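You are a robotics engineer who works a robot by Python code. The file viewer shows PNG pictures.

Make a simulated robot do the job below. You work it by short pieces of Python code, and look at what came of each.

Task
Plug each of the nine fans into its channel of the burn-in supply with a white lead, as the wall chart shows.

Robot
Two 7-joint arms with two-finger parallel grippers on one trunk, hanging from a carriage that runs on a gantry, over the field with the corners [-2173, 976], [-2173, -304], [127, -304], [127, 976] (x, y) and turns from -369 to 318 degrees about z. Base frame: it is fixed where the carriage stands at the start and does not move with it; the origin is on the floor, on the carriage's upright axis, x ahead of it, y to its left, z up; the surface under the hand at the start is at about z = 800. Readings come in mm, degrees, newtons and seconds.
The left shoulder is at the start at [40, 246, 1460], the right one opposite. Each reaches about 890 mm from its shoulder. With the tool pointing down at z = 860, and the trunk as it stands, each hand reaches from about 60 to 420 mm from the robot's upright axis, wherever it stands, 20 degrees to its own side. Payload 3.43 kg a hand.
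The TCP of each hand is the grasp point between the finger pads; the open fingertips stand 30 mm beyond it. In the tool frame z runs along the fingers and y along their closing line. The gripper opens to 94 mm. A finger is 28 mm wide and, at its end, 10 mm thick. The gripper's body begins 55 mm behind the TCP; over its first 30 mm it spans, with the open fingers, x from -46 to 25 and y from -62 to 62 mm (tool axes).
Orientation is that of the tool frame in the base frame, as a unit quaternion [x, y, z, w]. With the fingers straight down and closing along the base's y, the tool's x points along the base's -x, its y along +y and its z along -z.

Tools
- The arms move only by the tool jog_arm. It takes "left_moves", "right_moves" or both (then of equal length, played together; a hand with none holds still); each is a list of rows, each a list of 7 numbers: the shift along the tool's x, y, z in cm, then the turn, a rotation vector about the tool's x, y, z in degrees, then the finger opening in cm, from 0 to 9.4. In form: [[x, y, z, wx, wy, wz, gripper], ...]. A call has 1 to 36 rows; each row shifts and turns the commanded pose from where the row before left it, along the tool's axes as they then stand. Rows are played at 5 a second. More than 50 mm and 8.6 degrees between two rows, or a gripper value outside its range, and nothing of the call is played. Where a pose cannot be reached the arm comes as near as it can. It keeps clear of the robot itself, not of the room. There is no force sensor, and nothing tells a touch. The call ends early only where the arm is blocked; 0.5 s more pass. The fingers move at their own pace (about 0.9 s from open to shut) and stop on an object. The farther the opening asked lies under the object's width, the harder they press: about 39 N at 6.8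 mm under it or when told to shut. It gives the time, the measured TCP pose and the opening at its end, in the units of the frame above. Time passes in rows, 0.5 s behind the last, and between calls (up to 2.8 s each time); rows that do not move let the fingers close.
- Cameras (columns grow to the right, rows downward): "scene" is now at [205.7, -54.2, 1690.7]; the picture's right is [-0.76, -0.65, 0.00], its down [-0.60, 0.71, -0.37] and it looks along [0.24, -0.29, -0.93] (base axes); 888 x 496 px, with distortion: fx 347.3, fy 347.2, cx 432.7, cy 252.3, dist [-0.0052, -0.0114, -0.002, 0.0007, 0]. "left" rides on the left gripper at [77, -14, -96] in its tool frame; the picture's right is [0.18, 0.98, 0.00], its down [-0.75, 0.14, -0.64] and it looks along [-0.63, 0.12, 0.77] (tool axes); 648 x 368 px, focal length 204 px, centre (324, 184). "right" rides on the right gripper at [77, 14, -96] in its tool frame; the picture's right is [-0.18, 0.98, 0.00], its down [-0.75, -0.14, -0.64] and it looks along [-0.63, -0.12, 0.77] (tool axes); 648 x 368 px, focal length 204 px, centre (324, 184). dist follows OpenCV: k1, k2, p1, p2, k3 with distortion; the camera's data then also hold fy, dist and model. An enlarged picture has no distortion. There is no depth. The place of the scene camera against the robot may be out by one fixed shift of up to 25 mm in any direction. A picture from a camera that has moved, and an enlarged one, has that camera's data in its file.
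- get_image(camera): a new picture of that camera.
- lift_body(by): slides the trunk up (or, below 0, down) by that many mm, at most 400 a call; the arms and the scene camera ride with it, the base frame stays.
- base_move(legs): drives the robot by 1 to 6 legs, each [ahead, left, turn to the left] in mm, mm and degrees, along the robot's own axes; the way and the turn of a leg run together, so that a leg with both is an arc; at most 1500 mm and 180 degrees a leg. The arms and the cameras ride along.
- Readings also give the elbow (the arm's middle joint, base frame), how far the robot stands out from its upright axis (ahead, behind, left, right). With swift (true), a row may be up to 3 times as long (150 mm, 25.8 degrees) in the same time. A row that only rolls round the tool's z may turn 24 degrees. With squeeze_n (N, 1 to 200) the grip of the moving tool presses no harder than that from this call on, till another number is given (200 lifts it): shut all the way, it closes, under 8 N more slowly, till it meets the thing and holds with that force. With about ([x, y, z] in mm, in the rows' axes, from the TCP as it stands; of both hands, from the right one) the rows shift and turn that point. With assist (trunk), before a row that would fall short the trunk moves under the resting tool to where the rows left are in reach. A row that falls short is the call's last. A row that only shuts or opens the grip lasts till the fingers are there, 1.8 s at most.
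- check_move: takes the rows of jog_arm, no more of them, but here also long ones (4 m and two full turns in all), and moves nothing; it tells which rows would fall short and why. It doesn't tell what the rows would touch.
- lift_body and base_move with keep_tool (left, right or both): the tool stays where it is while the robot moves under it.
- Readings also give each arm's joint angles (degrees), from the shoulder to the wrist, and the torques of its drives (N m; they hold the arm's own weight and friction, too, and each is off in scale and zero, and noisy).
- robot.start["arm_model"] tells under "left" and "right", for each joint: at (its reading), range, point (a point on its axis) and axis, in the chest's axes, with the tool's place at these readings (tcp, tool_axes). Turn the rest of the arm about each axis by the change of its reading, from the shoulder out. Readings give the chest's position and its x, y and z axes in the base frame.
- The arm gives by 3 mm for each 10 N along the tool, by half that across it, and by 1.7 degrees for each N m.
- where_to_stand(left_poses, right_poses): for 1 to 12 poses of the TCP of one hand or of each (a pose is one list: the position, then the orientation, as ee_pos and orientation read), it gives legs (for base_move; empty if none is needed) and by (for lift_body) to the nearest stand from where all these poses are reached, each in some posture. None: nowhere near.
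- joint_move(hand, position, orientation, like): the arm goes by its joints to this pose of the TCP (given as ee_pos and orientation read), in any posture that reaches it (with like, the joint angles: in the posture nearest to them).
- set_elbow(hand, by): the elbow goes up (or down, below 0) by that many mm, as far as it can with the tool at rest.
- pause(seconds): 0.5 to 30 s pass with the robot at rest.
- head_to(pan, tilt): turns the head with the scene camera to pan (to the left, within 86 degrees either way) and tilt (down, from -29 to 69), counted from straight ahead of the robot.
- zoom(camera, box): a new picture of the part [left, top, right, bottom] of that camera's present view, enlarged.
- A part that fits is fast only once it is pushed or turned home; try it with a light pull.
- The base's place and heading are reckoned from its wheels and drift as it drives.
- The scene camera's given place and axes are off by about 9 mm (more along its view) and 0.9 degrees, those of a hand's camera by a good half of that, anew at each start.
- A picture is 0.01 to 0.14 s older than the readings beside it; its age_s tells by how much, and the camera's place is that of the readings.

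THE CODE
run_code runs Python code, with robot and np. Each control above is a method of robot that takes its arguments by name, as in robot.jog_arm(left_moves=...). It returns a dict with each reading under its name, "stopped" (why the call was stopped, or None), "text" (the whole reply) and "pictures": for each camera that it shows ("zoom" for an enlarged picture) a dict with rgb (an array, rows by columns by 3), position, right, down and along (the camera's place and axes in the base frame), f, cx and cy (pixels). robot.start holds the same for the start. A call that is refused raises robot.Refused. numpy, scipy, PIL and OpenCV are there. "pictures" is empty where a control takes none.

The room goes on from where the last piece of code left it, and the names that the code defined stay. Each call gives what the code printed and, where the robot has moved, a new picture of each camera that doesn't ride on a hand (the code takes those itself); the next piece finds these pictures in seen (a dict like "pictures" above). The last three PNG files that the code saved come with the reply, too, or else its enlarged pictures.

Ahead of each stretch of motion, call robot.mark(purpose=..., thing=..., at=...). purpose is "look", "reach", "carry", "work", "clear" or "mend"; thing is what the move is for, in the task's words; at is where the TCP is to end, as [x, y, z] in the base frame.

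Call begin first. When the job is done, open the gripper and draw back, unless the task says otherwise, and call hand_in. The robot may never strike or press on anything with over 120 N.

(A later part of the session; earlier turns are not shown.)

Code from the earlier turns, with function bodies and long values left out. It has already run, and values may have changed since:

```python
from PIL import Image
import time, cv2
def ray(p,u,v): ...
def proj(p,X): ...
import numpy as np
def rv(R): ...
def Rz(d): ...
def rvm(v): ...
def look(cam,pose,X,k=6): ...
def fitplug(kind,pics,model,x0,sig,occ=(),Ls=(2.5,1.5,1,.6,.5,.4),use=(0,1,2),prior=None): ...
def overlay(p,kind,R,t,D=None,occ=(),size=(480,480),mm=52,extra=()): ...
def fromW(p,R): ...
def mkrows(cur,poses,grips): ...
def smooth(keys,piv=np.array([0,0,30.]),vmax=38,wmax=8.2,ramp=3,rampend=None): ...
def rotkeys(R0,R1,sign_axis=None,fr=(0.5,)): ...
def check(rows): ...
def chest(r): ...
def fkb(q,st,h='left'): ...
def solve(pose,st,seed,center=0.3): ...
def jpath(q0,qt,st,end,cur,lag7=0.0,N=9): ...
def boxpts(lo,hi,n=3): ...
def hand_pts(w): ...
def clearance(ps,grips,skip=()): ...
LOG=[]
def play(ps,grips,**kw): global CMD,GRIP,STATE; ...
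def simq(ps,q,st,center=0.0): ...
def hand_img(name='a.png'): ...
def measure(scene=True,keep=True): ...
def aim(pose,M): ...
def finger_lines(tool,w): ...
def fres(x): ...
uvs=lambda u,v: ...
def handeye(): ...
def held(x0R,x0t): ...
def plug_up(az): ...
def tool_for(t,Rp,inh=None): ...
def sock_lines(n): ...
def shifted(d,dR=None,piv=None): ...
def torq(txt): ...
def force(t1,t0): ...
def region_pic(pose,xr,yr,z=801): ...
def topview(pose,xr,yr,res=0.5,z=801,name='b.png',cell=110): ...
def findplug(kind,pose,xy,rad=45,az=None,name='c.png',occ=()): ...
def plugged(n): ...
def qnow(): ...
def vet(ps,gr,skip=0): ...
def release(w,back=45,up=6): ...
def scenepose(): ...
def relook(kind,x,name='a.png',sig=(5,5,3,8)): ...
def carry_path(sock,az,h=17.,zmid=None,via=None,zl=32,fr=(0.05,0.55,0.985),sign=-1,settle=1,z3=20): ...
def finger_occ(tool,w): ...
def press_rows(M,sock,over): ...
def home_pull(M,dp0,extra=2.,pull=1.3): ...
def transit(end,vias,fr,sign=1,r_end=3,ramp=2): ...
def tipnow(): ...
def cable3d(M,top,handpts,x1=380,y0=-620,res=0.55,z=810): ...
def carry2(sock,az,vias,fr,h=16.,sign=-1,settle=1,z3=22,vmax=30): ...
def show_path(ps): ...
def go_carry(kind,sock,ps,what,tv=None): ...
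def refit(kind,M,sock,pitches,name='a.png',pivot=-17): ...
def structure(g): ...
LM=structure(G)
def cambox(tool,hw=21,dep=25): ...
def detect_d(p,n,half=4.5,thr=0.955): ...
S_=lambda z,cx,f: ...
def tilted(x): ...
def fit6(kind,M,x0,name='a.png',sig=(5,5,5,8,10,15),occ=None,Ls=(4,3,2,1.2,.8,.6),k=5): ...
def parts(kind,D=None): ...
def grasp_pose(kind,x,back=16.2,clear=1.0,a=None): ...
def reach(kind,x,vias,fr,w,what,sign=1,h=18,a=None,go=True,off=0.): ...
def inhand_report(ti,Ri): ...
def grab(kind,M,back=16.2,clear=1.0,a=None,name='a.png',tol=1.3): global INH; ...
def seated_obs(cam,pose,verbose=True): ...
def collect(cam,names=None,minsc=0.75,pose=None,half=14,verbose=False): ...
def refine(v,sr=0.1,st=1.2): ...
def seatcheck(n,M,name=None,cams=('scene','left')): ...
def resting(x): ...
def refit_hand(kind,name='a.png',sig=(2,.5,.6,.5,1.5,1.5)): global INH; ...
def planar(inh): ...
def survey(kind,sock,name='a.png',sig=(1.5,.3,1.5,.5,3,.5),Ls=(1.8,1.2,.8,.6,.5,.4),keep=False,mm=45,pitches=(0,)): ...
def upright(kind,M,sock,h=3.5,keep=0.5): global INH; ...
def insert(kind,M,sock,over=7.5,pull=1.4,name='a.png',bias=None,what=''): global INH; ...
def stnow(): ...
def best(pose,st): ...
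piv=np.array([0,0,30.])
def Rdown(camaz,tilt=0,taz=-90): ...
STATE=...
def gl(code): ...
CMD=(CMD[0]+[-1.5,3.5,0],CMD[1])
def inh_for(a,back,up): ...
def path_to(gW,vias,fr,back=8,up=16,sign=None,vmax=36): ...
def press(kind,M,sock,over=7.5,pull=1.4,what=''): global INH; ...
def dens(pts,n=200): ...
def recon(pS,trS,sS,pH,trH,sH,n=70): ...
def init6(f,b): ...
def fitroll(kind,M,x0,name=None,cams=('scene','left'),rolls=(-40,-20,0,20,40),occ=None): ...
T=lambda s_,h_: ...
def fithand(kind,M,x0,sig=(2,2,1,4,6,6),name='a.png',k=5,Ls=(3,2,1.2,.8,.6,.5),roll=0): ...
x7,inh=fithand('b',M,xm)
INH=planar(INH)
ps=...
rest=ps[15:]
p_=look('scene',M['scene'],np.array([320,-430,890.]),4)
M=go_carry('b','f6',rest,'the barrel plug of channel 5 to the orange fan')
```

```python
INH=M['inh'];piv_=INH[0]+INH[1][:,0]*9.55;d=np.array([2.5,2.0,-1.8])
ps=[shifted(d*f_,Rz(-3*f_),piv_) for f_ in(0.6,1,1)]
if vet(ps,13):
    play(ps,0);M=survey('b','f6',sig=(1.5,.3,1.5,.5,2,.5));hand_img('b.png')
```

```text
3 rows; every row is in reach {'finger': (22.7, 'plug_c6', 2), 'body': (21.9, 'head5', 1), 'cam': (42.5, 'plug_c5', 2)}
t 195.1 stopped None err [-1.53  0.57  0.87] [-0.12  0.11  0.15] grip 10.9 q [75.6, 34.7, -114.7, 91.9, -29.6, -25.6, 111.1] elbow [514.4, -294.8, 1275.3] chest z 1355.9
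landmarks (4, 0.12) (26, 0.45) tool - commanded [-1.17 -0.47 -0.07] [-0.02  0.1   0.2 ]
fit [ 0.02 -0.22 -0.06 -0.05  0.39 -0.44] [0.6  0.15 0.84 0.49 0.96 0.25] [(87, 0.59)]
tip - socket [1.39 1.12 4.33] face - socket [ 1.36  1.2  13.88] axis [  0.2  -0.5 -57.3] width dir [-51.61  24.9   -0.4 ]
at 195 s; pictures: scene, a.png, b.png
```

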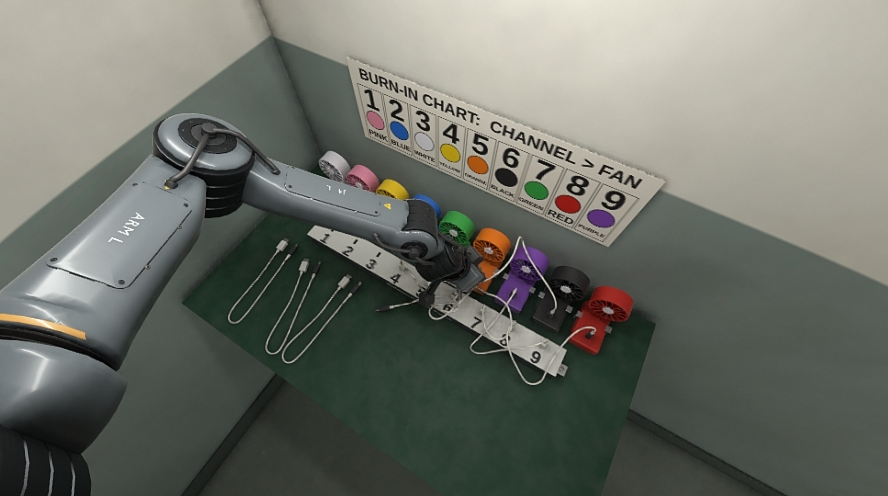

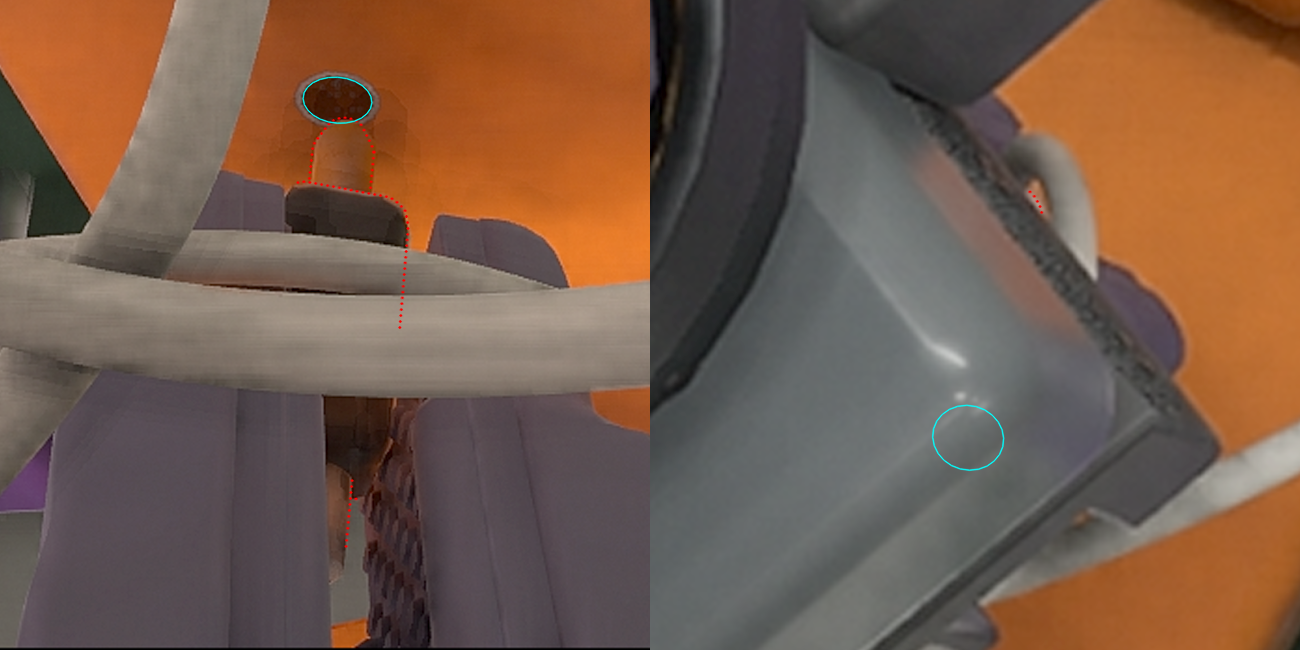

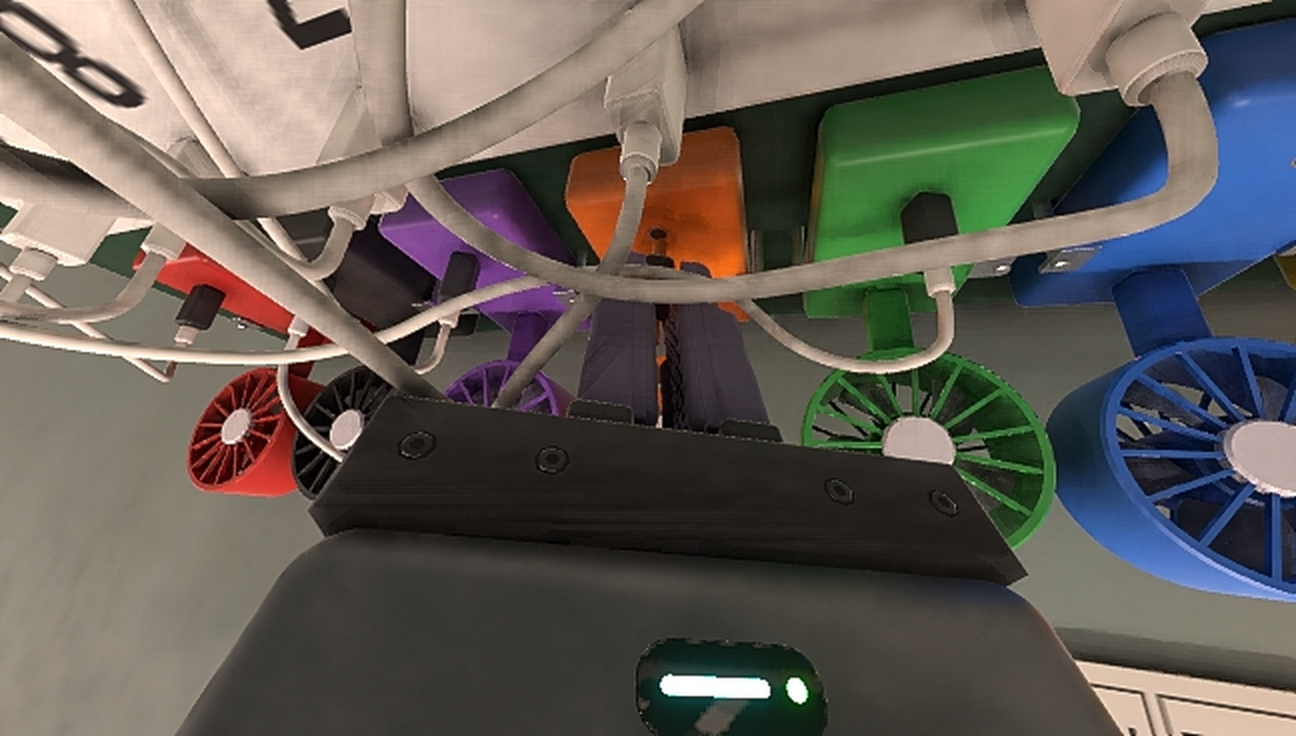

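```python
fw=Rz(-116)[:,0]
M=insert('b',M,'f6',over=7.5,bias=-0.8*fw+[0,0,0.5],what='barrel plug into the orange fan');hand_img('b.png');inhand_report(*M['inh'])
```

```text
t 197.2 stopped None err [-1.59 -1.33  0.55] [ 0.22 -0.23  0.12] grip 10.9 q [74.6, 33.3, -115.7, 89.6, -28.3, -25.2, 110.6] elbow [505.7, -296.6, 1266.0] chest z 1355.8
force [0.19 1.62 6.24]
seated c8 [-0.76  0.71  0.16] [(306, 0.13)]
seated c7 [-0.71  1.64 -0.95] [(225, 0.4)]
seated f7 [-0.55  2.07  1.29] [(164, 0.47)]
seated f5 [-0.38  1.84  1.25] [(191, 0.74)]
seated c6 [-1.09  1.25 -1.17] [(179, 0.66)]
landmarks (5, 0.7) (24, 0.43) tool - commanded [-2.04 -1.55 -1.96] [ 0.17 -0.15  0.06]
fit [ 0.04 -0.05  0.04 -0.01  0.07  0.04] [0.51 0.15 0.68 0.49 1.35 0.33] [(55, 0.75)]
tip - socket [-0.29 -0.18 -9.66] face - socket [-0.35 -0.12 -0.11] axis [  0.38  -0.37 -57.3 ] width dir [-51.55  25.02  -0.5 ]
give [-0.87 -1.08 -1.89]
finger corner in plug axes (along, across, up) [-21.81   0.05  -9.02] pitch 28.6
at 197 s; pictures: scene, a.png, b.png
```

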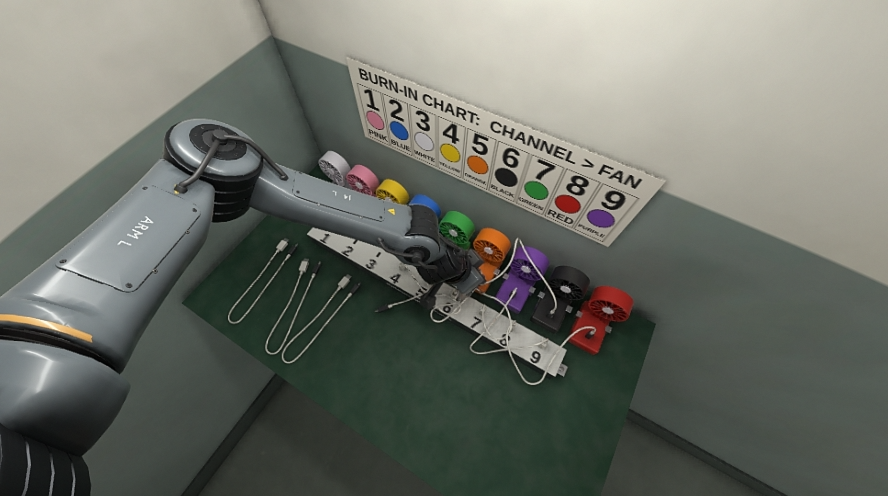

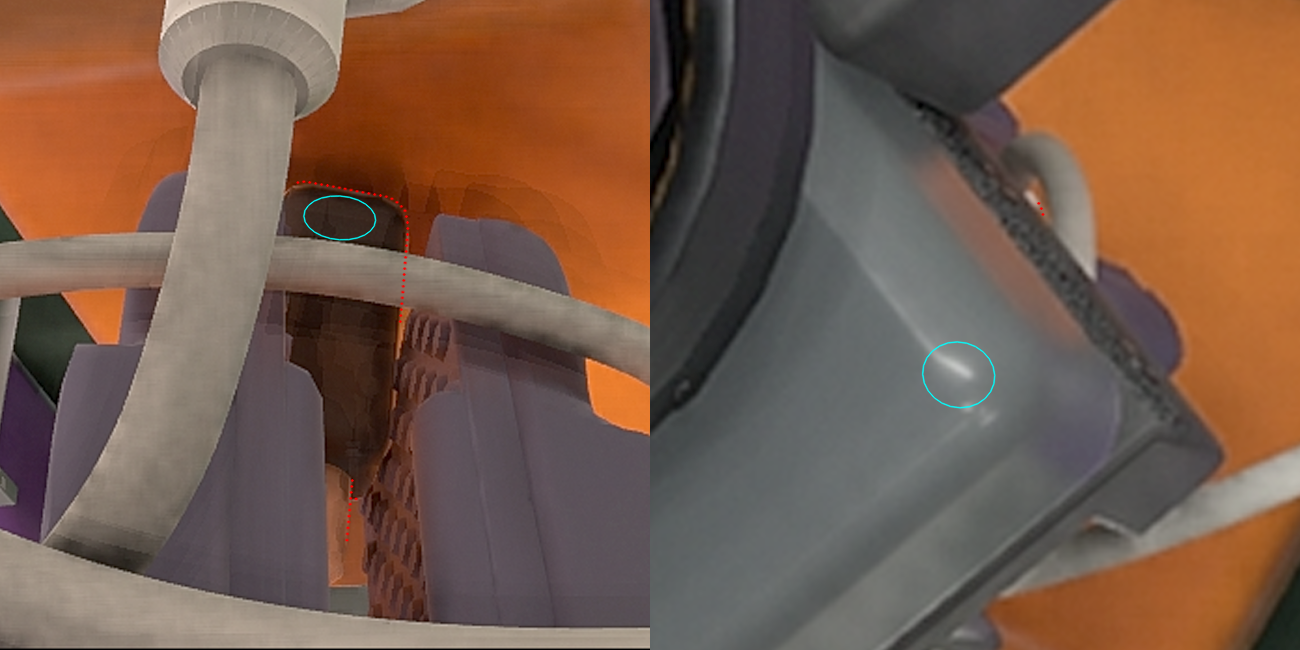

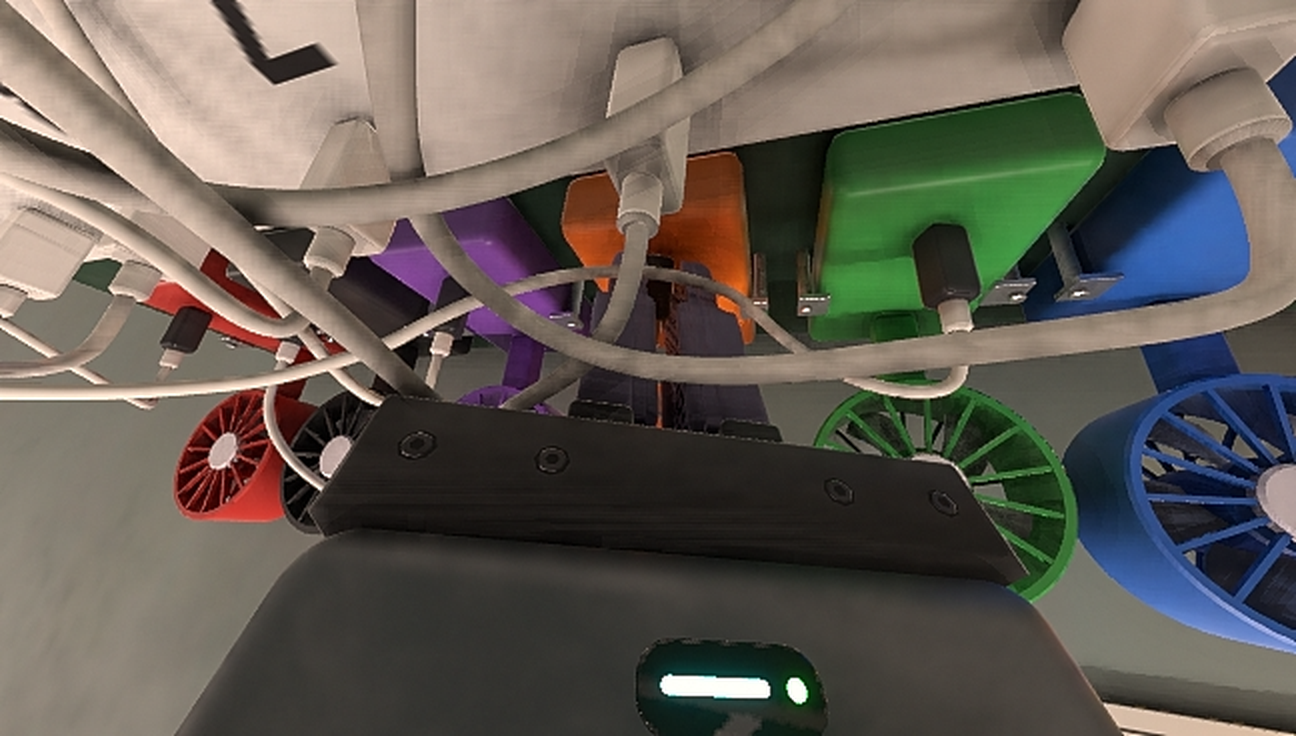

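```python
end=(CMD[0]-CMD[1][:,2]*100+[0,0,22],CMD[1]);robot.mark(purpose='clear',thing='the seated plug',at=end[0].tolist())
play([CMD]+[(CMD[0]+(end[0]-CMD[0])*f_,CMD[1]) for f_ in(0.1,0.32,0.6,0.86,1)],20);plugged('f6')
M=measure(keep=False);seatcheck('f6',M,'a.png');hand_img('b.png')
pS=look('scene',M['scene'],np.array([320,-420,860.]),4.5);Image.fromarray(pS['rgb']).resize((1332,747),Image.LANCZOS).save('c.png')
```

```text
t 199.3 stopped None err [-0.6  -1.31  3.23] [ 0.1  -0.04  0.09] grip 19.7 q [85.3, 45.2, -111.8, 111.4, -42.3, -28.6, 119.7] elbow [562.6, -271.4, 1327.3] chest z 1358.8
seated c7 [-0.15  1.47 -1.46] [(205, 0.29)]
landmarks (3, 0.18) (28, 0.45) tool - commanded [-0.6  -2.37 -0.2 ] [ 0.08 -0.05  0.09]
seat f6 [-0.12  0.07 -0.02  0.07 -0.57 -0.02] sd z 0.27 [(57, 0.47), (127, 0.8)]
at 199 s; pictures: scene, a.png, b.png, c.png
```

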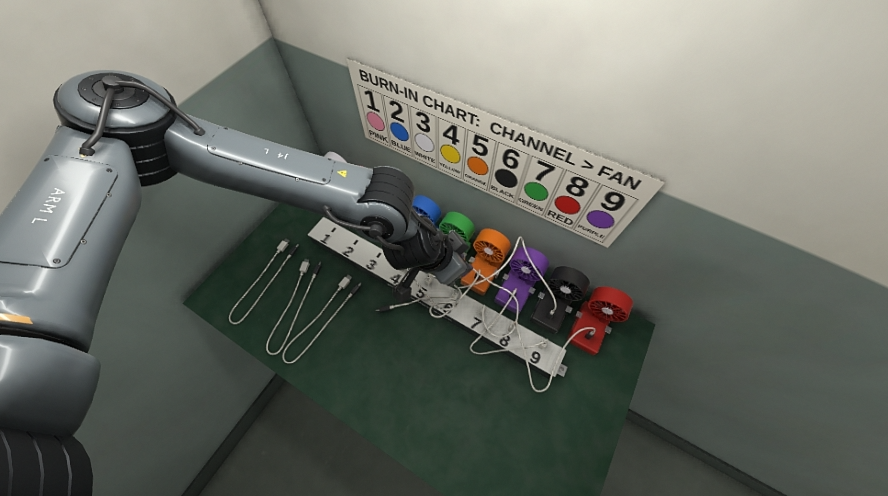

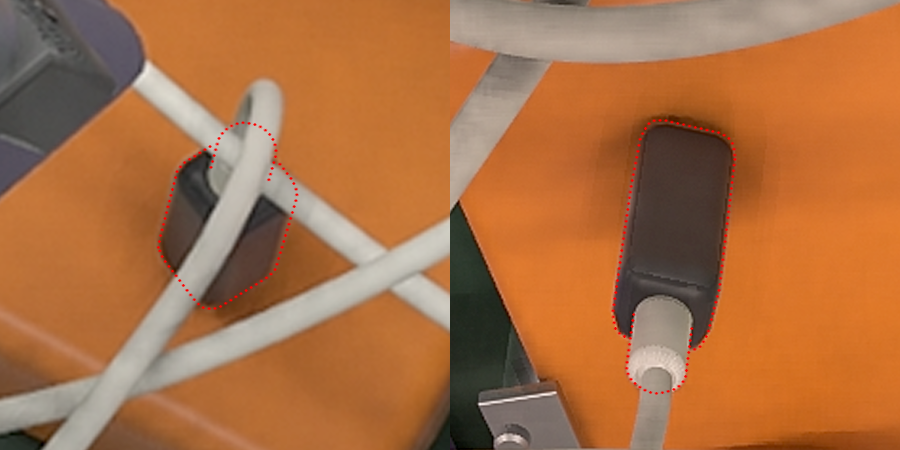

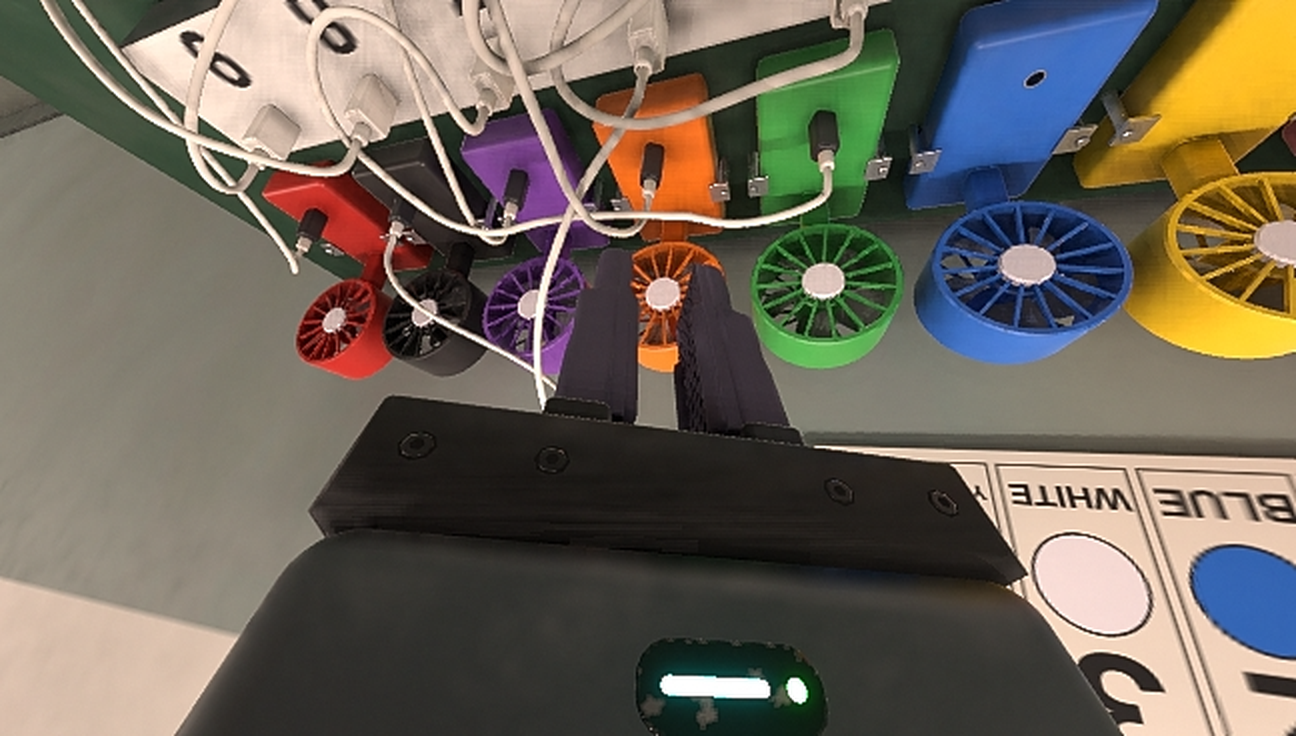

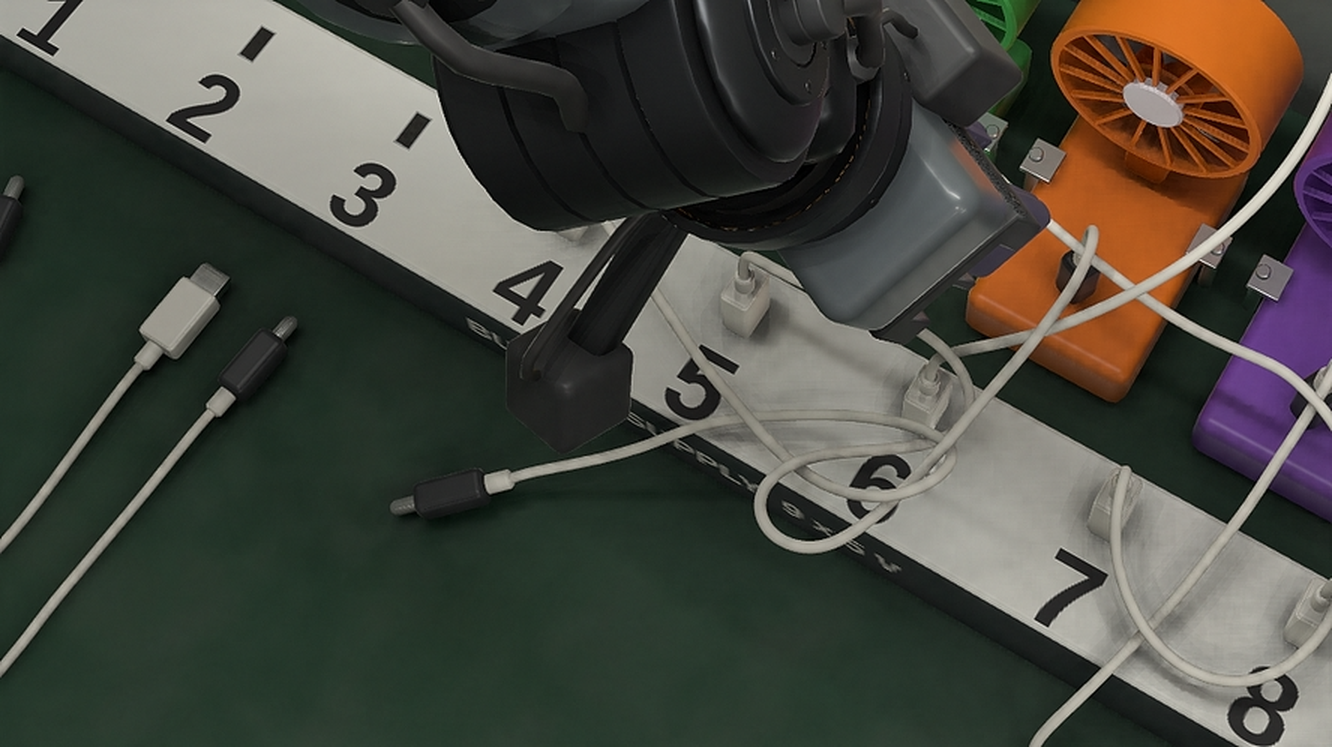

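```python
def fitrest(kind,M,x0,name='a.png',rolls=(0,),occ=()):
    pl=[look('scene',M['scene'],resting(x0)[1]-resting(x0)[0][:,0]*12,6)];rs=[]
    for ro in rolls:
        x,sd,info=fitplug(kind,pl,resting,np.r_[x0[:4],x0[4]+ro],(5,5,8,8,12),occ=list(occ),Ls=(3,2,1.2,.8,.6,.5));rs.append((info[0][1],x,sd));print(ro,x,sd,info)
    x=max(rs,key=lambda t:t[0])[1];Image.fromarray(overlay(pl[0],kind,*resting(x),size=(500,500),mm=60)).save(name)
    return np.r_[resting(x)[1],x[2:5]]
def onplane(p,uv,z):
    o,dr=ray(p,*uv);return o+dr*(z-o[2])/dr[2]
f_=onplane(pS,(418/1.5,503/1.5),801);b_=onplane(pS,(485/1.5,487/1.5),806);x0=init6(f_,b_);print(x0)
x4b=fitrest('b',M,np.r_[x0[:2],x0[3],12,0],rolls=(-25,0,25));print(x4b)
Rp,tp,_=tilted(x4b*[1,1,1,1,1,0]);q0=np.array(STATE['left_joint angles'])
for a in(35,42,48):
    IN=inh_for(a,27.5*np.sin(np.radians(a))+2.2,-7.5);gW=tool_for(tp,Rp,IN)
    ps=path_to(gW,[[305,-425,945],lambda B:B+[-4,-4,40]],(0.35,0.9),back=14,up=14);p2=ps+smooth([ps[-1],fromW(*gW)],vmax=12,ramp=1,rampend=2)
    print(a,end=' ');vet(p2,19);print(simq(p2,q0,stnow(),0.1).round()[-1],clearance([fromW(*tool_for(LM['f3'],plug_up(-95),IN))],[13]))
```

```text
[ 383.61 -353.12  801.     40.69   11.83    0.  ]
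-25 [ 384.   -353.16   41.82   11.35  -40.1 ] [0.19 0.25 1.19 2.8  2.68] [(95, 0.83)]
0 [ 384.43 -353.38   41.81   11.54   -0.41] [0.18 0.23 1.11 2.64 2.71] [(97, 0.98)]
25 [ 384.39 -353.38   41.88   11.39    1.92] [0.18 0.23 1.11 2.67 3.01] [(97, 0.96)]
[ 384.43 -353.38  800.12   41.81   11.54   -0.41]
35 15 rows; every row is in reach {'finger': (1.6, 'table', 14), 'body': (-5.6, 'plug_c5', 14), 'cam': (61.7, 'plug_c5', 14)}
[  72.    2. -138.   51.  -84.   18.   93.    2.] {'finger': (2.5, 'base3', 0), 'body': (46.0, 'plug_c4', 0), 'cam': (40.8, 'supply', 0)}
42 15 rows; every row is in reach {'finger': (2.1, 'table', 14), 'body': (-4.4, 'plug_c5', 14), 'cam': (73.8, 'plug_c5', 14)}
[  74.   11. -129.   63.  -81.    8.   97.    0.] {'finger': (2.5, 'base3', 0), 'body': (44.0, 'supply', 0), 'cam': (30.2, 'supply', 0)}
48 14 rows; every row is in reach {'finger': (2.5, 'table', 13), 'body': (-2.3, 'plug_c5', 13), 'cam': (84.4, 'plug_c5', 13)}
[  75.   18. -125.   72.  -78.    2.   99.    0.] {'finger': (2.6, 'base3', 0), 'body': (36.9, 'supply', 0), 'cam': (21.9, 'supply', 0)}
at 199 s; pictures: scene, a.png
```

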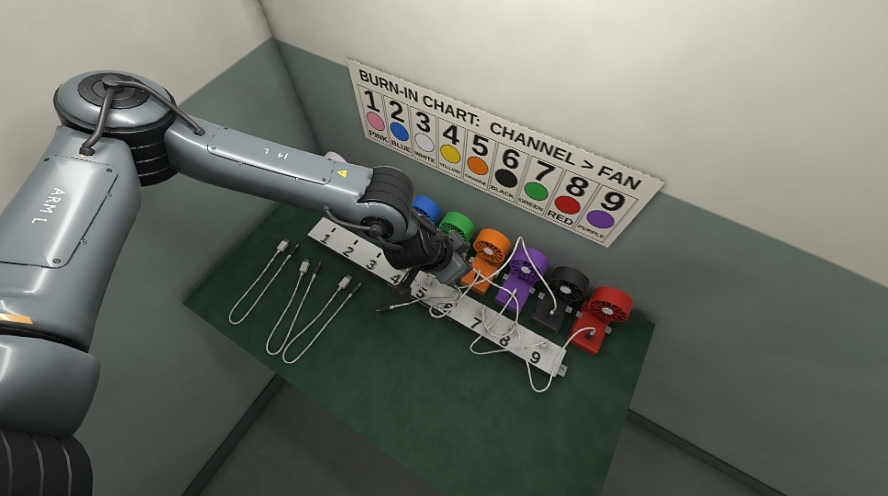

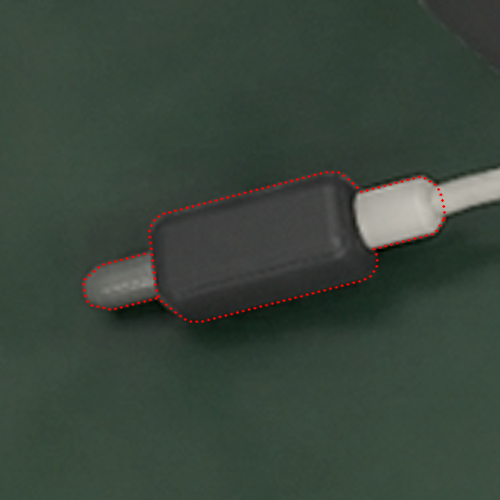

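```python
hp=hand_pts(19);print({k_:(v_.min(0),v_.max(0),len(v_)) for k_,v_ in hp.items()})
_hand_pts_box=hand_pts
def hand_pts(g):
    h=dict(_hand_pts_box(g));b=h['body'].copy();lim=np.interp(b[:,0],[-46,-25,100],[26,62,62]);b[:,1]=np.clip(b[:,1],-lim,lim);h['body']=b;return h
for a,dy in((40,0),(40,-6),(44,-6),(48,-6)):
    IN=inh_for(a,27.5*np.sin(np.radians(a))+2.4,-7.2);gW=tool_for(tp,Rz(dy)@Rp,IN)
    print(a,dy,clearance([fromW(*gW)],[19]))
```

```text
{'finger': (array([-14. , -27.5, -55. ]), array([14. , 27.5, 30. ]), 96), 'body': (array([ -55.,  -62., -240.]), array([ 55.,  62., -55.]), 1503), 'cam': (array([  30.,  -38., -135.]), array([102.,  10., -80.]), 116)}
40 0 {'finger': (2.3, 'table', 0), 'body': (-4.1, 'plug_c5', 0), 'cam': (70.5, 'plug_c5', 0)}
40 -6 {'finger': (2.3, 'table', 0), 'body': (2.7, 'plug_c5', 0), 'cam': (74.3, 'plug_c5', 0)}
44 -6 {'finger': (2.6, 'table', 0), 'body': (5.4, 'plug_c5', 0), 'cam': (80.6, 'plug_c5', 0)}
48 -6 {'finger': (2.8, 'table', 0), 'body': (6.8, 'plug_c5', 0), 'cam': (87.0, 'plug_c5', 0)}
at 199 s; pictures: none, as the robot has not moved
```

```python
hand_pts=_hand_pts_box
b_=hand_pts(19)['body']
for z_ in np.unique(b_[:,2].round())[::-1]:
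    s_=b_[b_[:,2].round()==z_];print(z_,s_[:,0].min().round(),s_[:,0].max().round(),s_[:,1].min().round(),s_[:,1].max().round(),end=' | ')
print()
for a,dy in((40,0),(44,-5),(48,-5)):
    IN=inh_for(a,27.5*np.sin(np.radians(a))+2.4,-7.2);p,R=tool_for(tp,Rz(dy)@Rp,IN)
    print(a,dy,[(n_,(R.T@(LM[n_]+o_-p)).round().tolist()) for n_ in('c5','c4') for o_ in([0,0,35],[5,8,26])])
# the hand's outline in the scene picture
pz=look('scene',M['scene'],M['tool'][0]-M['tool'][1][:,2]*80,4.5);im=pz['rgb'].copy();p,R=M['tool']
for z_,xs_,ys_ in((-55,(-46,25),(-62,62)),(-85,(-25,25),(-52,52)),(-115,(-25,25),(-52,52))):
    q_=proj(pz,np.array([[xs_[0],ys_[0],z_],[xs_[1],ys_[0],z_],[xs_[1],ys_[1],z_],[xs_[0],ys_[1],z_]])@R.T+p);cv2.polylines(im,[q_.astype(np.int32)],True,(0,255,255) if z_==-55 else (255,255,0) if z_==-85 else (255,0,255),1)
Image.fromarray(im).resize((1332,747),Image.LANCZOS).save('a.png')
```

```text
-55.0 -46.0 25.0 -62.0 62.0 | -70.0 -46.0 25.0 -62.0 62.0 | -85.0 -55.0 45.0 -62.0 62.0 | -98.0 -55.0 45.0 -50.0 50.0 | -110.0 -55.0 45.0 -50.0 50.0 | -122.0 -55.0 45.0 -50.0 50.0 | -135.0 -55.0 55.0 -55.0 55.0 | -148.0 -55.0 55.0 -55.0 55.0 | -161.0 -55.0 55.0 -55.0 55.0 | -174.0 -55.0 55.0 -55.0 55.0 | -188.0 -55.0 55.0 -55.0 55.0 | -201.0 -55.0 55.0 -55.0 55.0 | -214.0 -55.0 55.0 -55.0 55.0 | -227.0 -55.0 55.0 -55.0 55.0 | -240.0 -55.0 55.0 -55.0 55.0 | 
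40 0 [('c5', [-47.0, 32.0, -90.0]), ('c5', [-46.0, 30.0, -77.0]), ('c4', [-6.0, 79.0, -57.0]), ('c4', [-5.0, 76.0, -45.0])]
44 -5 [('c5', [-52.0, 43.0, -84.0]), ('c5', [-50.0, 40.0, -72.0]), ('c4', [-6.0, 85.0, -53.0]), ('c4', [-3.0, 81.0, -40.0])]
48 -5 [('c5', [-59.0, 43.0, -81.0]), ('c5', [-56.0, 40.0, -68.0]), ('c4', [-10.0, 85.0, -52.0]), ('c4', [-7.0, 81.0, -40.0])]
at 199 s; pictures: a.png
```

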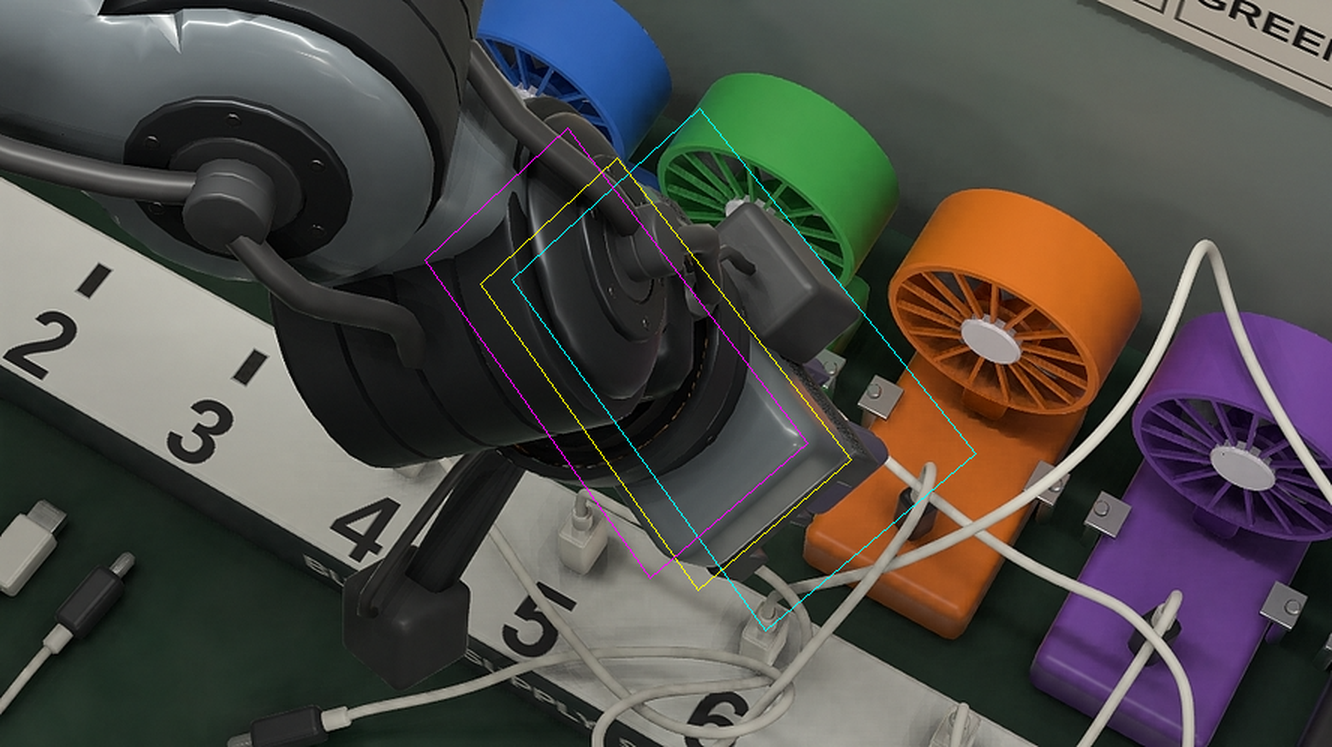

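```python
IN4b=inh_for(44,21.5,-7.0);gW=tool_for(tp,Rz(-3)@Rp,IN4b)
ps=path_to(gW,[[310,-420,948],lambda B:B+[-2,0,42]],(0.35,0.9),back=8,up=16)
print([(p+R@piv).round().astype(int).tolist() for p,R in ps])
if vet(ps,19.7):
    robot.mark(purpose='reach',thing='the barrel plug of the lead in channel 4',at=fromW(*gW)[0].tolist());play(ps,20)
    M=measure(keep=False);x6,inh=fithand('b',M,x4b+[0,0,0.6,0,0,0],sig=(3,3,.8,5,5,6));hand_img('b.png')
```

```text
[[262, -471, 950], [284, -447, 950], [304, -426, 948], [321, -409, 945], [339, -392, 931], [355, -376, 912], [367, -366, 890], [372, -363, 865], [373, -363, 842], [373, -363, 830], [373, -363, 830]]
11 rows; every row is in reach {'finger': (14.3, 'supply', 10), 'body': (4.2, 'plug_c5', 9), 'cam': (93.8, 'plug_c5', 10)}
t 201.7 stopped None err [ 0.4  -0.91  1.22] [ 0.21 -0.14  0.13] grip 19.7 q [81.5, 11.5, -136.0, 73.6, -75.9, 12.5, 101.5] elbow [389.8, -340.5, 1285.0] chest z 1356.2
landmarks (17, 2.17) (21, 0.33) tool - commanded [-1.24 -2.98 -0.16] [ 0.38 -0.23  0.19]
fit [ 383.65 -349.69  800.74   39.78   12.09    0.54] [0.23 0.14 0.74 0.37 2.15 2.53] [(136, 0.44)] moved [-0.78  3.7   0.02 -2.04  0.55  0.94]
finger corner in plug axes (along, across, up) [-34.73  -4.17  12.35] pitch 43.0
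at 203 s; pictures: scene, a.png, b.png
```

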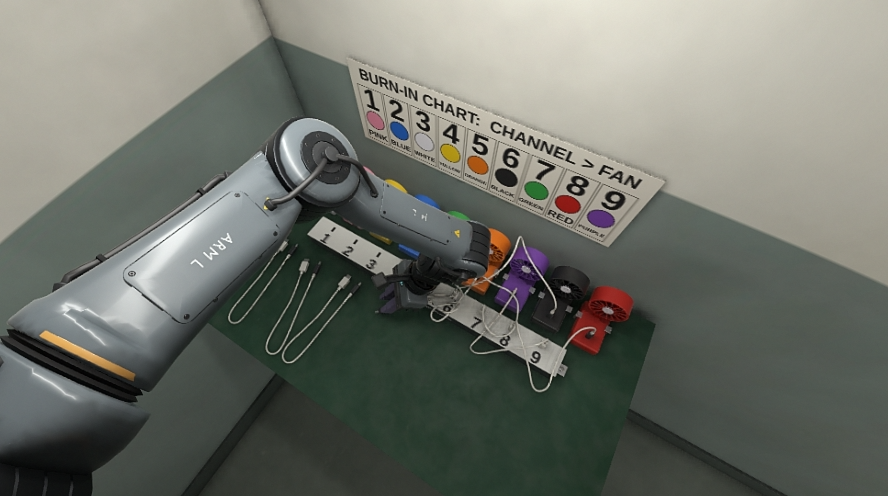

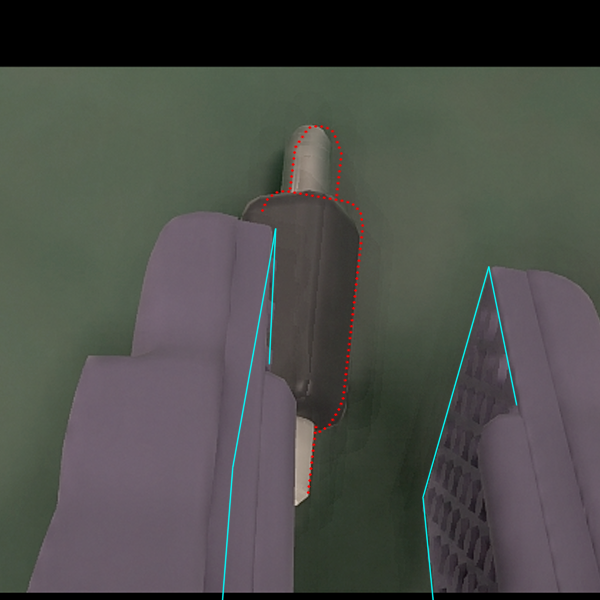

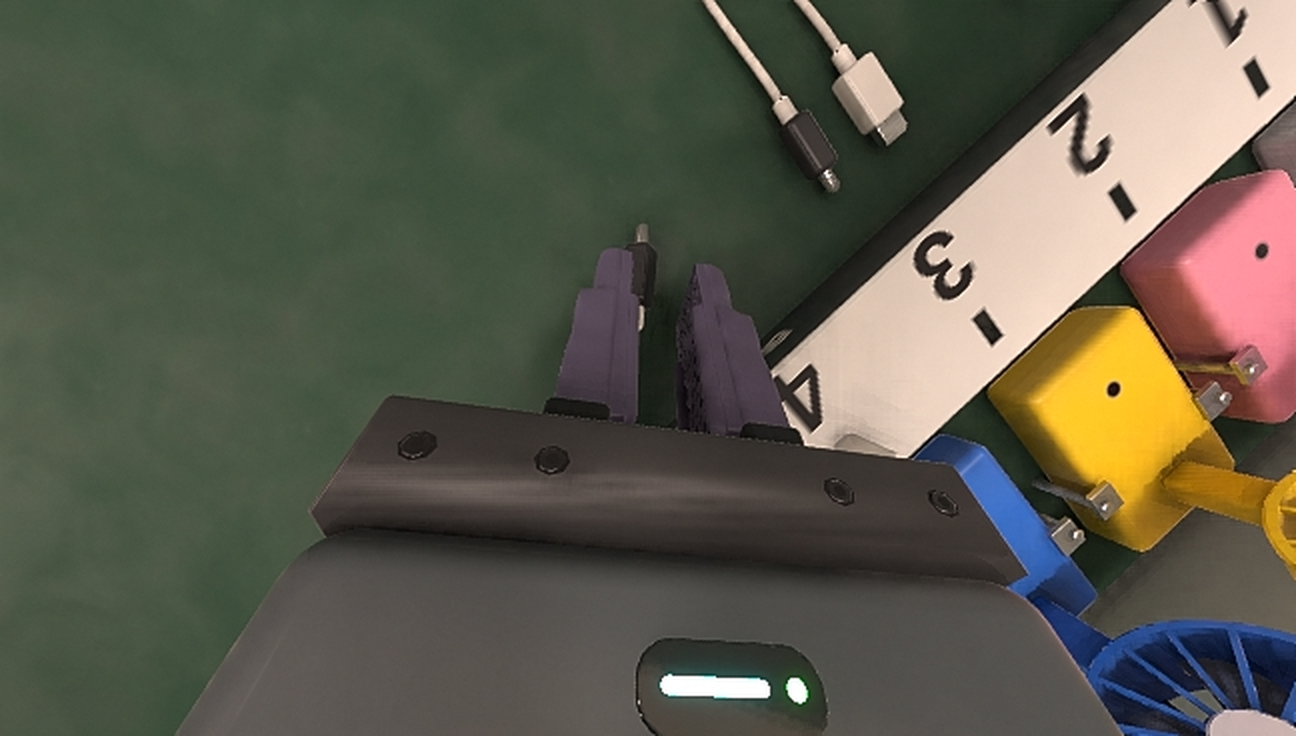

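```python
M=measure(keep=False)
x6,im=fitroll('b',M,x6*[1,1,1,1,1,0]+[0,1,0.5,0,0,0],name='a.png',rolls=(-45,-33,-20,20,33));print(x6)
```

```text
landmarks (17, 1.88) (21, 0.33) tool - commanded [-1.22 -2.88 -0.15] [ 0.27 -0.22  0.18]
   114 [ 382.6 -349.1  802.8   41.3   13.5  -29. ] [(42, 0.98), (140, 0.73)]
   110 [ 382.6 -349.1  802.9   41.3   13.7  -28.1] [(42, 0.88), (140, 0.73)]
   110 [ 382.6 -349.1  803.    41.3   14.   -27.3] [(42, 0.83), (139, 0.75)]
   85 [ 382.4 -349.2  803.4   41.4   12.8   12.6] [(46, 0.61), (138, 0.57)]
   108 [ 382.5 -349.1  802.9   41.3   13.7   60.6] [(43, 0.93), (141, 0.68)]
[ 382.57 -349.12  802.84   41.35   13.51  -28.97]
at 203 s; pictures: a.png
```

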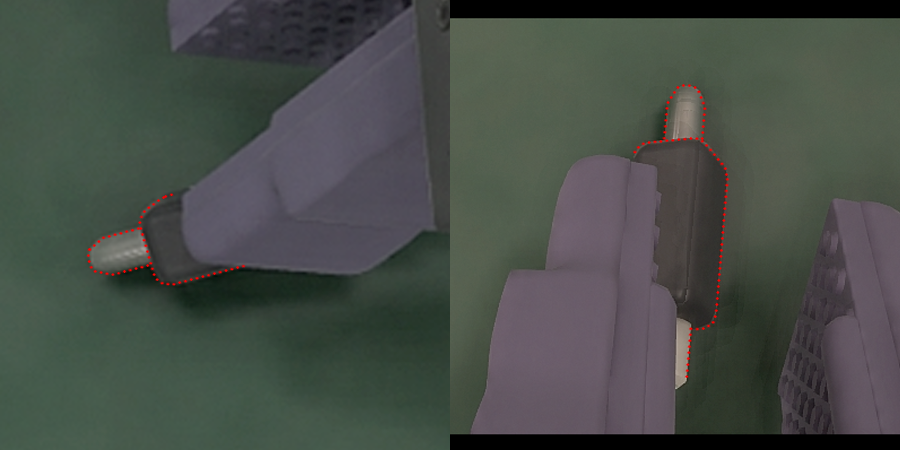

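```python
xt=x6.copy();xt[5]=-12;Rp,tp,_=tilted(xt);gW=tool_for(tp,Rp,inh_for(43,21.0,-6.0));tg=aim(gW,M)
mid=(0.35*CMD[0]+0.65*tg[0],None);lat=Rp[:,1]*[1,1,0]
ps=smooth([CMD,(tg[0]-tg[1][:,2]*4+[0,0,10],tg[1]),tg],vmax=9,wmax=6,ramp=1,rampend=2)
print(clearance([fromW(*gW)],[20]))
if vet(ps,20):
    play(ps,20);M=measure(keep=False)
    x7,im=fitroll('b',M,x6*[1,1,1,1,1,0],name='a.png',rolls=(-60,-45,-30,-15,0),cams=('left',));print(x7)
    xt=x7.copy();xt[5]=-12;Rp,tp,_=tilted(xt);p,R=M['tool'];inh=(R.T@(tp-p),R.T@Rp);inhand_report(*inh)
```

```text
{'finger': (3.2, 'table', 0), 'body': (2.4, 'plug_c5', 0), 'cam': (97.0, 'plug_c5', 0)}
5 rows; every row is in reach {'finger': (3.3, 'table', 4), 'body': (4.9, 'plug_c5', 4), 'cam': (100.1, 'plug_c5', 4)}
t 204.4 stopped None err [-1.66 -0.45 -0.45] [ 0.28 -0.09  0.12] grip 19.7 q [78.8, 11.1, -135.5, 77.0, -76.1, 3.0, 117.1] elbow [389.6, -337.0, 1269.4] chest z 1356.1
landmarks (19, 1.71) (21, 0.38) tool - commanded [-2.82 -2.66 -0.76] [ 0.5  -0.17  0.03]
   14 [ 386.3 -350.3  806.2   31.7   10.8  -58.8] [(184, 0.14)]
   16 [ 382.9 -345.8  804.    42.8   11.   -40.3] [(188, 0.16)]
   30 [ 380.2 -343.9  803.    47.1   18.2  -33.3] [(164, 0.3)]
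   60 [ 379.5 -343.7  802.8   48.3   19.2   -0.3] [(165, 0.6)]
   14 [ 386.6 -350.8  805.1   31.4   10.6   11. ] [(185, 0.14)]
[ 379.53 -343.69  802.79   48.31   19.2    -0.32]
finger corner in plug axes (along, across, up) [-22.83  -1.02  -9.83] pitch 38.6
at 204 s; pictures: scene, a.png
```

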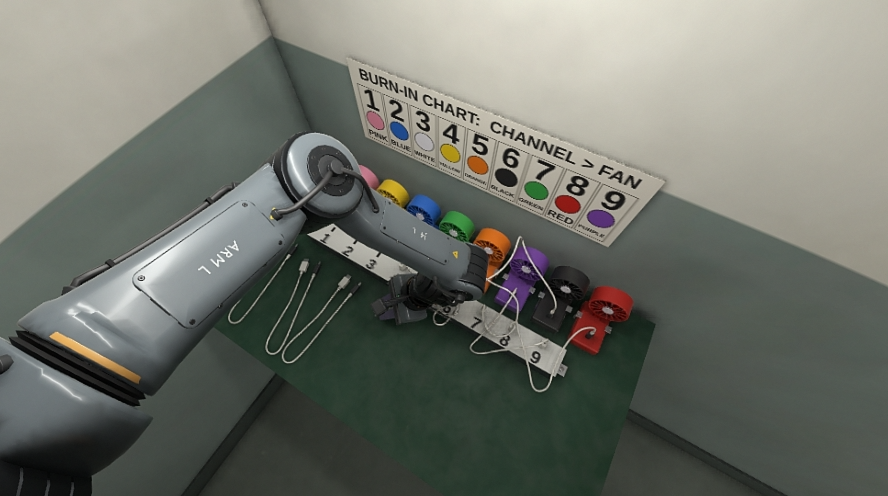

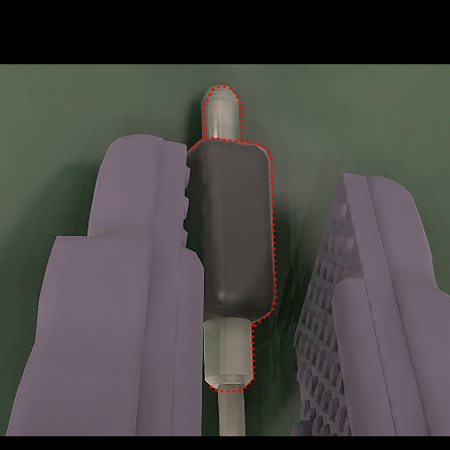

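```python
occ=finger_occ(M['tool'],20.5);p1=look('left',M['left'],x7[:3]-tilted(x7)[0][:,0]*12,5)
x,sd,info=fitplug('b',[p1],lambda x:(lambda r_:(r_[0],r_[1]+[0,0,0.7],None))(resting(x)),np.r_[x7[:2],x7[3],13,0],(3,3,5,4,8),occ=occ,Ls=(3,2,1.2,.8,.6,.5));print(x,sd,info)
x7=np.r_[resting(x)[1]+[0,0,.7],x[2:5]];print(x7)
Image.fromarray(overlay(p1,'b',*tilted(x7),occ=occ,size=(600,600),mm=70,extra=finger_lines(M['tool'],20.5))).save('a.png')
xt=x7.copy();xt[5]=-5;xt[3]-=1.5;Rp,tp,_=tilted(xt);gW=tool_for(tp,Rp,inh_for(43,21.0,-6.5));p,R=gW
print(clearance([fromW(*gW)],[20]),[(n_,(R.T@(LM[n_]+o_-p)).round().tolist()) for n_ in('c5','c4') for o_ in([0,0,35],[5,8,26])])
tg=aim(gW,M);print(tg[0]-CMD[0],np.degrees(rv(CMD[1].T@tg[1])))
```

```text
[ 379.93 -343.44   50.66   15.11    8.53] [0.09 0.11 0.52 1.32 2.65] [(165, 0.7)]
[ 379.93 -343.44  801.     50.66   15.11    8.53]
{'finger': (3.7, 'table', 0), 'body': (3.8, 'plug_c5', 0), 'cam': (91.6, 'plug_c5', 0)} [('c5', [-70.0, 29.0, -85.0]), ('c5', [-67.0, 27.0, -72.0]), ('c4', [-35.0, 83.0, -57.0]), ('c4', [-31.0, 81.0, -45.0])]
[ 3.93  1.06 -0.53] [ 9.03 -0.56 -1.82]
at 204 s; pictures: a.png
```

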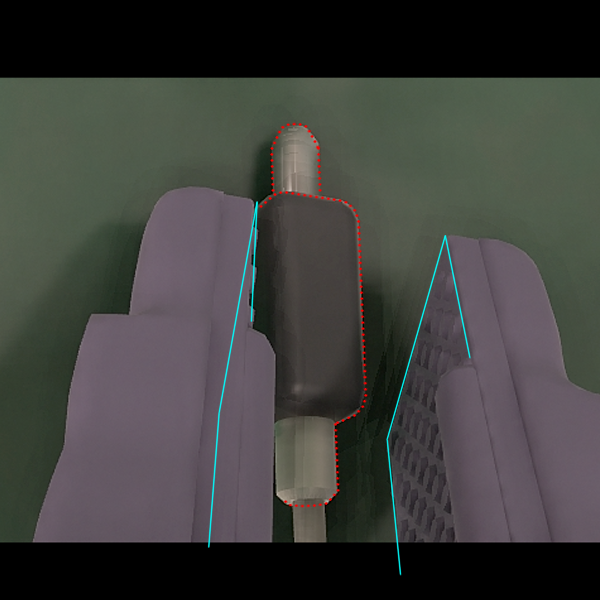

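```python
ps=smooth([CMD,tg],vmax=6,wmax=6,ramp=1,rampend=1)+[tg]
play(ps,[20]*(len(ps)-1)+[0])
def refit_free(kind,M,inh0,rolls=(0,-20,20,40),pitches=(0,),name='a.png'):
    p,R=M['tool'];t0=p+R@inh0[0];R0=R@inh0[1];occ=finger_occ(M['tool'],STATE['left_grip_width']+.8);p1=look('left',M['left'],t0+R0@[-8,0,0],5);pv=np.array([-17.,0,0]);rs=[]
    def md(e):
        R1=R0@rvm([0,e[4],e[5]])@rvm([e[3],0,0]);return R1,t0+R0@(pv+e[:3])-R1@pv,None
    for ro in rolls:
        for pt in pitches:
            e,sd,info=fitplug(kind,[p1],md,[0,0,0,ro,pt,0],[2,.5,1,8,3,2],occ=occ,Ls=(2.5,1.5,1,.7,.5,.4));print(ro,pt,e,info);rs.append((info[0][1],e))
    e=max(rs,key=lambda t:t[0])[1];Rp,tp,_=md(e);Image.fromarray(overlay(p1,kind,Rp,tp,occ=occ,size=(600,600),mm=60)).save(name)
    return (R.T@(tp-p),R.T@Rp),e
M=measure(scene=False,keep=False);INH,e=refit_free('b',M,inh_for(43,21.0,-6.5));inhand_report(*INH);hand_img('b.png')
```

```text
t 205.9 stopped None err [-1.19 -0.81 -0.21] [ 0.1  -0.22  0.05] grip 10.7 q [78.9, 15.8, -132.9, 75.7, -73.9, 8.3, 113.9] elbow [415.3, -333.9, 1271.0] chest z 1356.1
landmarks (16, 2.16) None tool - commanded [-2.09 -2.93 -0.34] [ 0.27 -0.19  0.02]
0 0 [-0.03  0.01  0.08 -1.51 -0.19  0.06] [(85, 0.74)]
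-20 0 [ -0.02   0.05   0.03 -19.83  -0.3   -0.05] [(82, 0.62)]
20 0 [-0.1   0.07  0.06 14.93 -0.6  -0.05] [(74, 0.59)]
40 0 [-0.37  0.08  0.08 39.5  -1.85  0.05] [(75, 0.59)]
finger corner in plug axes (along, across, up) [-20.99   0.17  -6.56] pitch 43.2
at 206 s; pictures: scene, a.png, b.png
```

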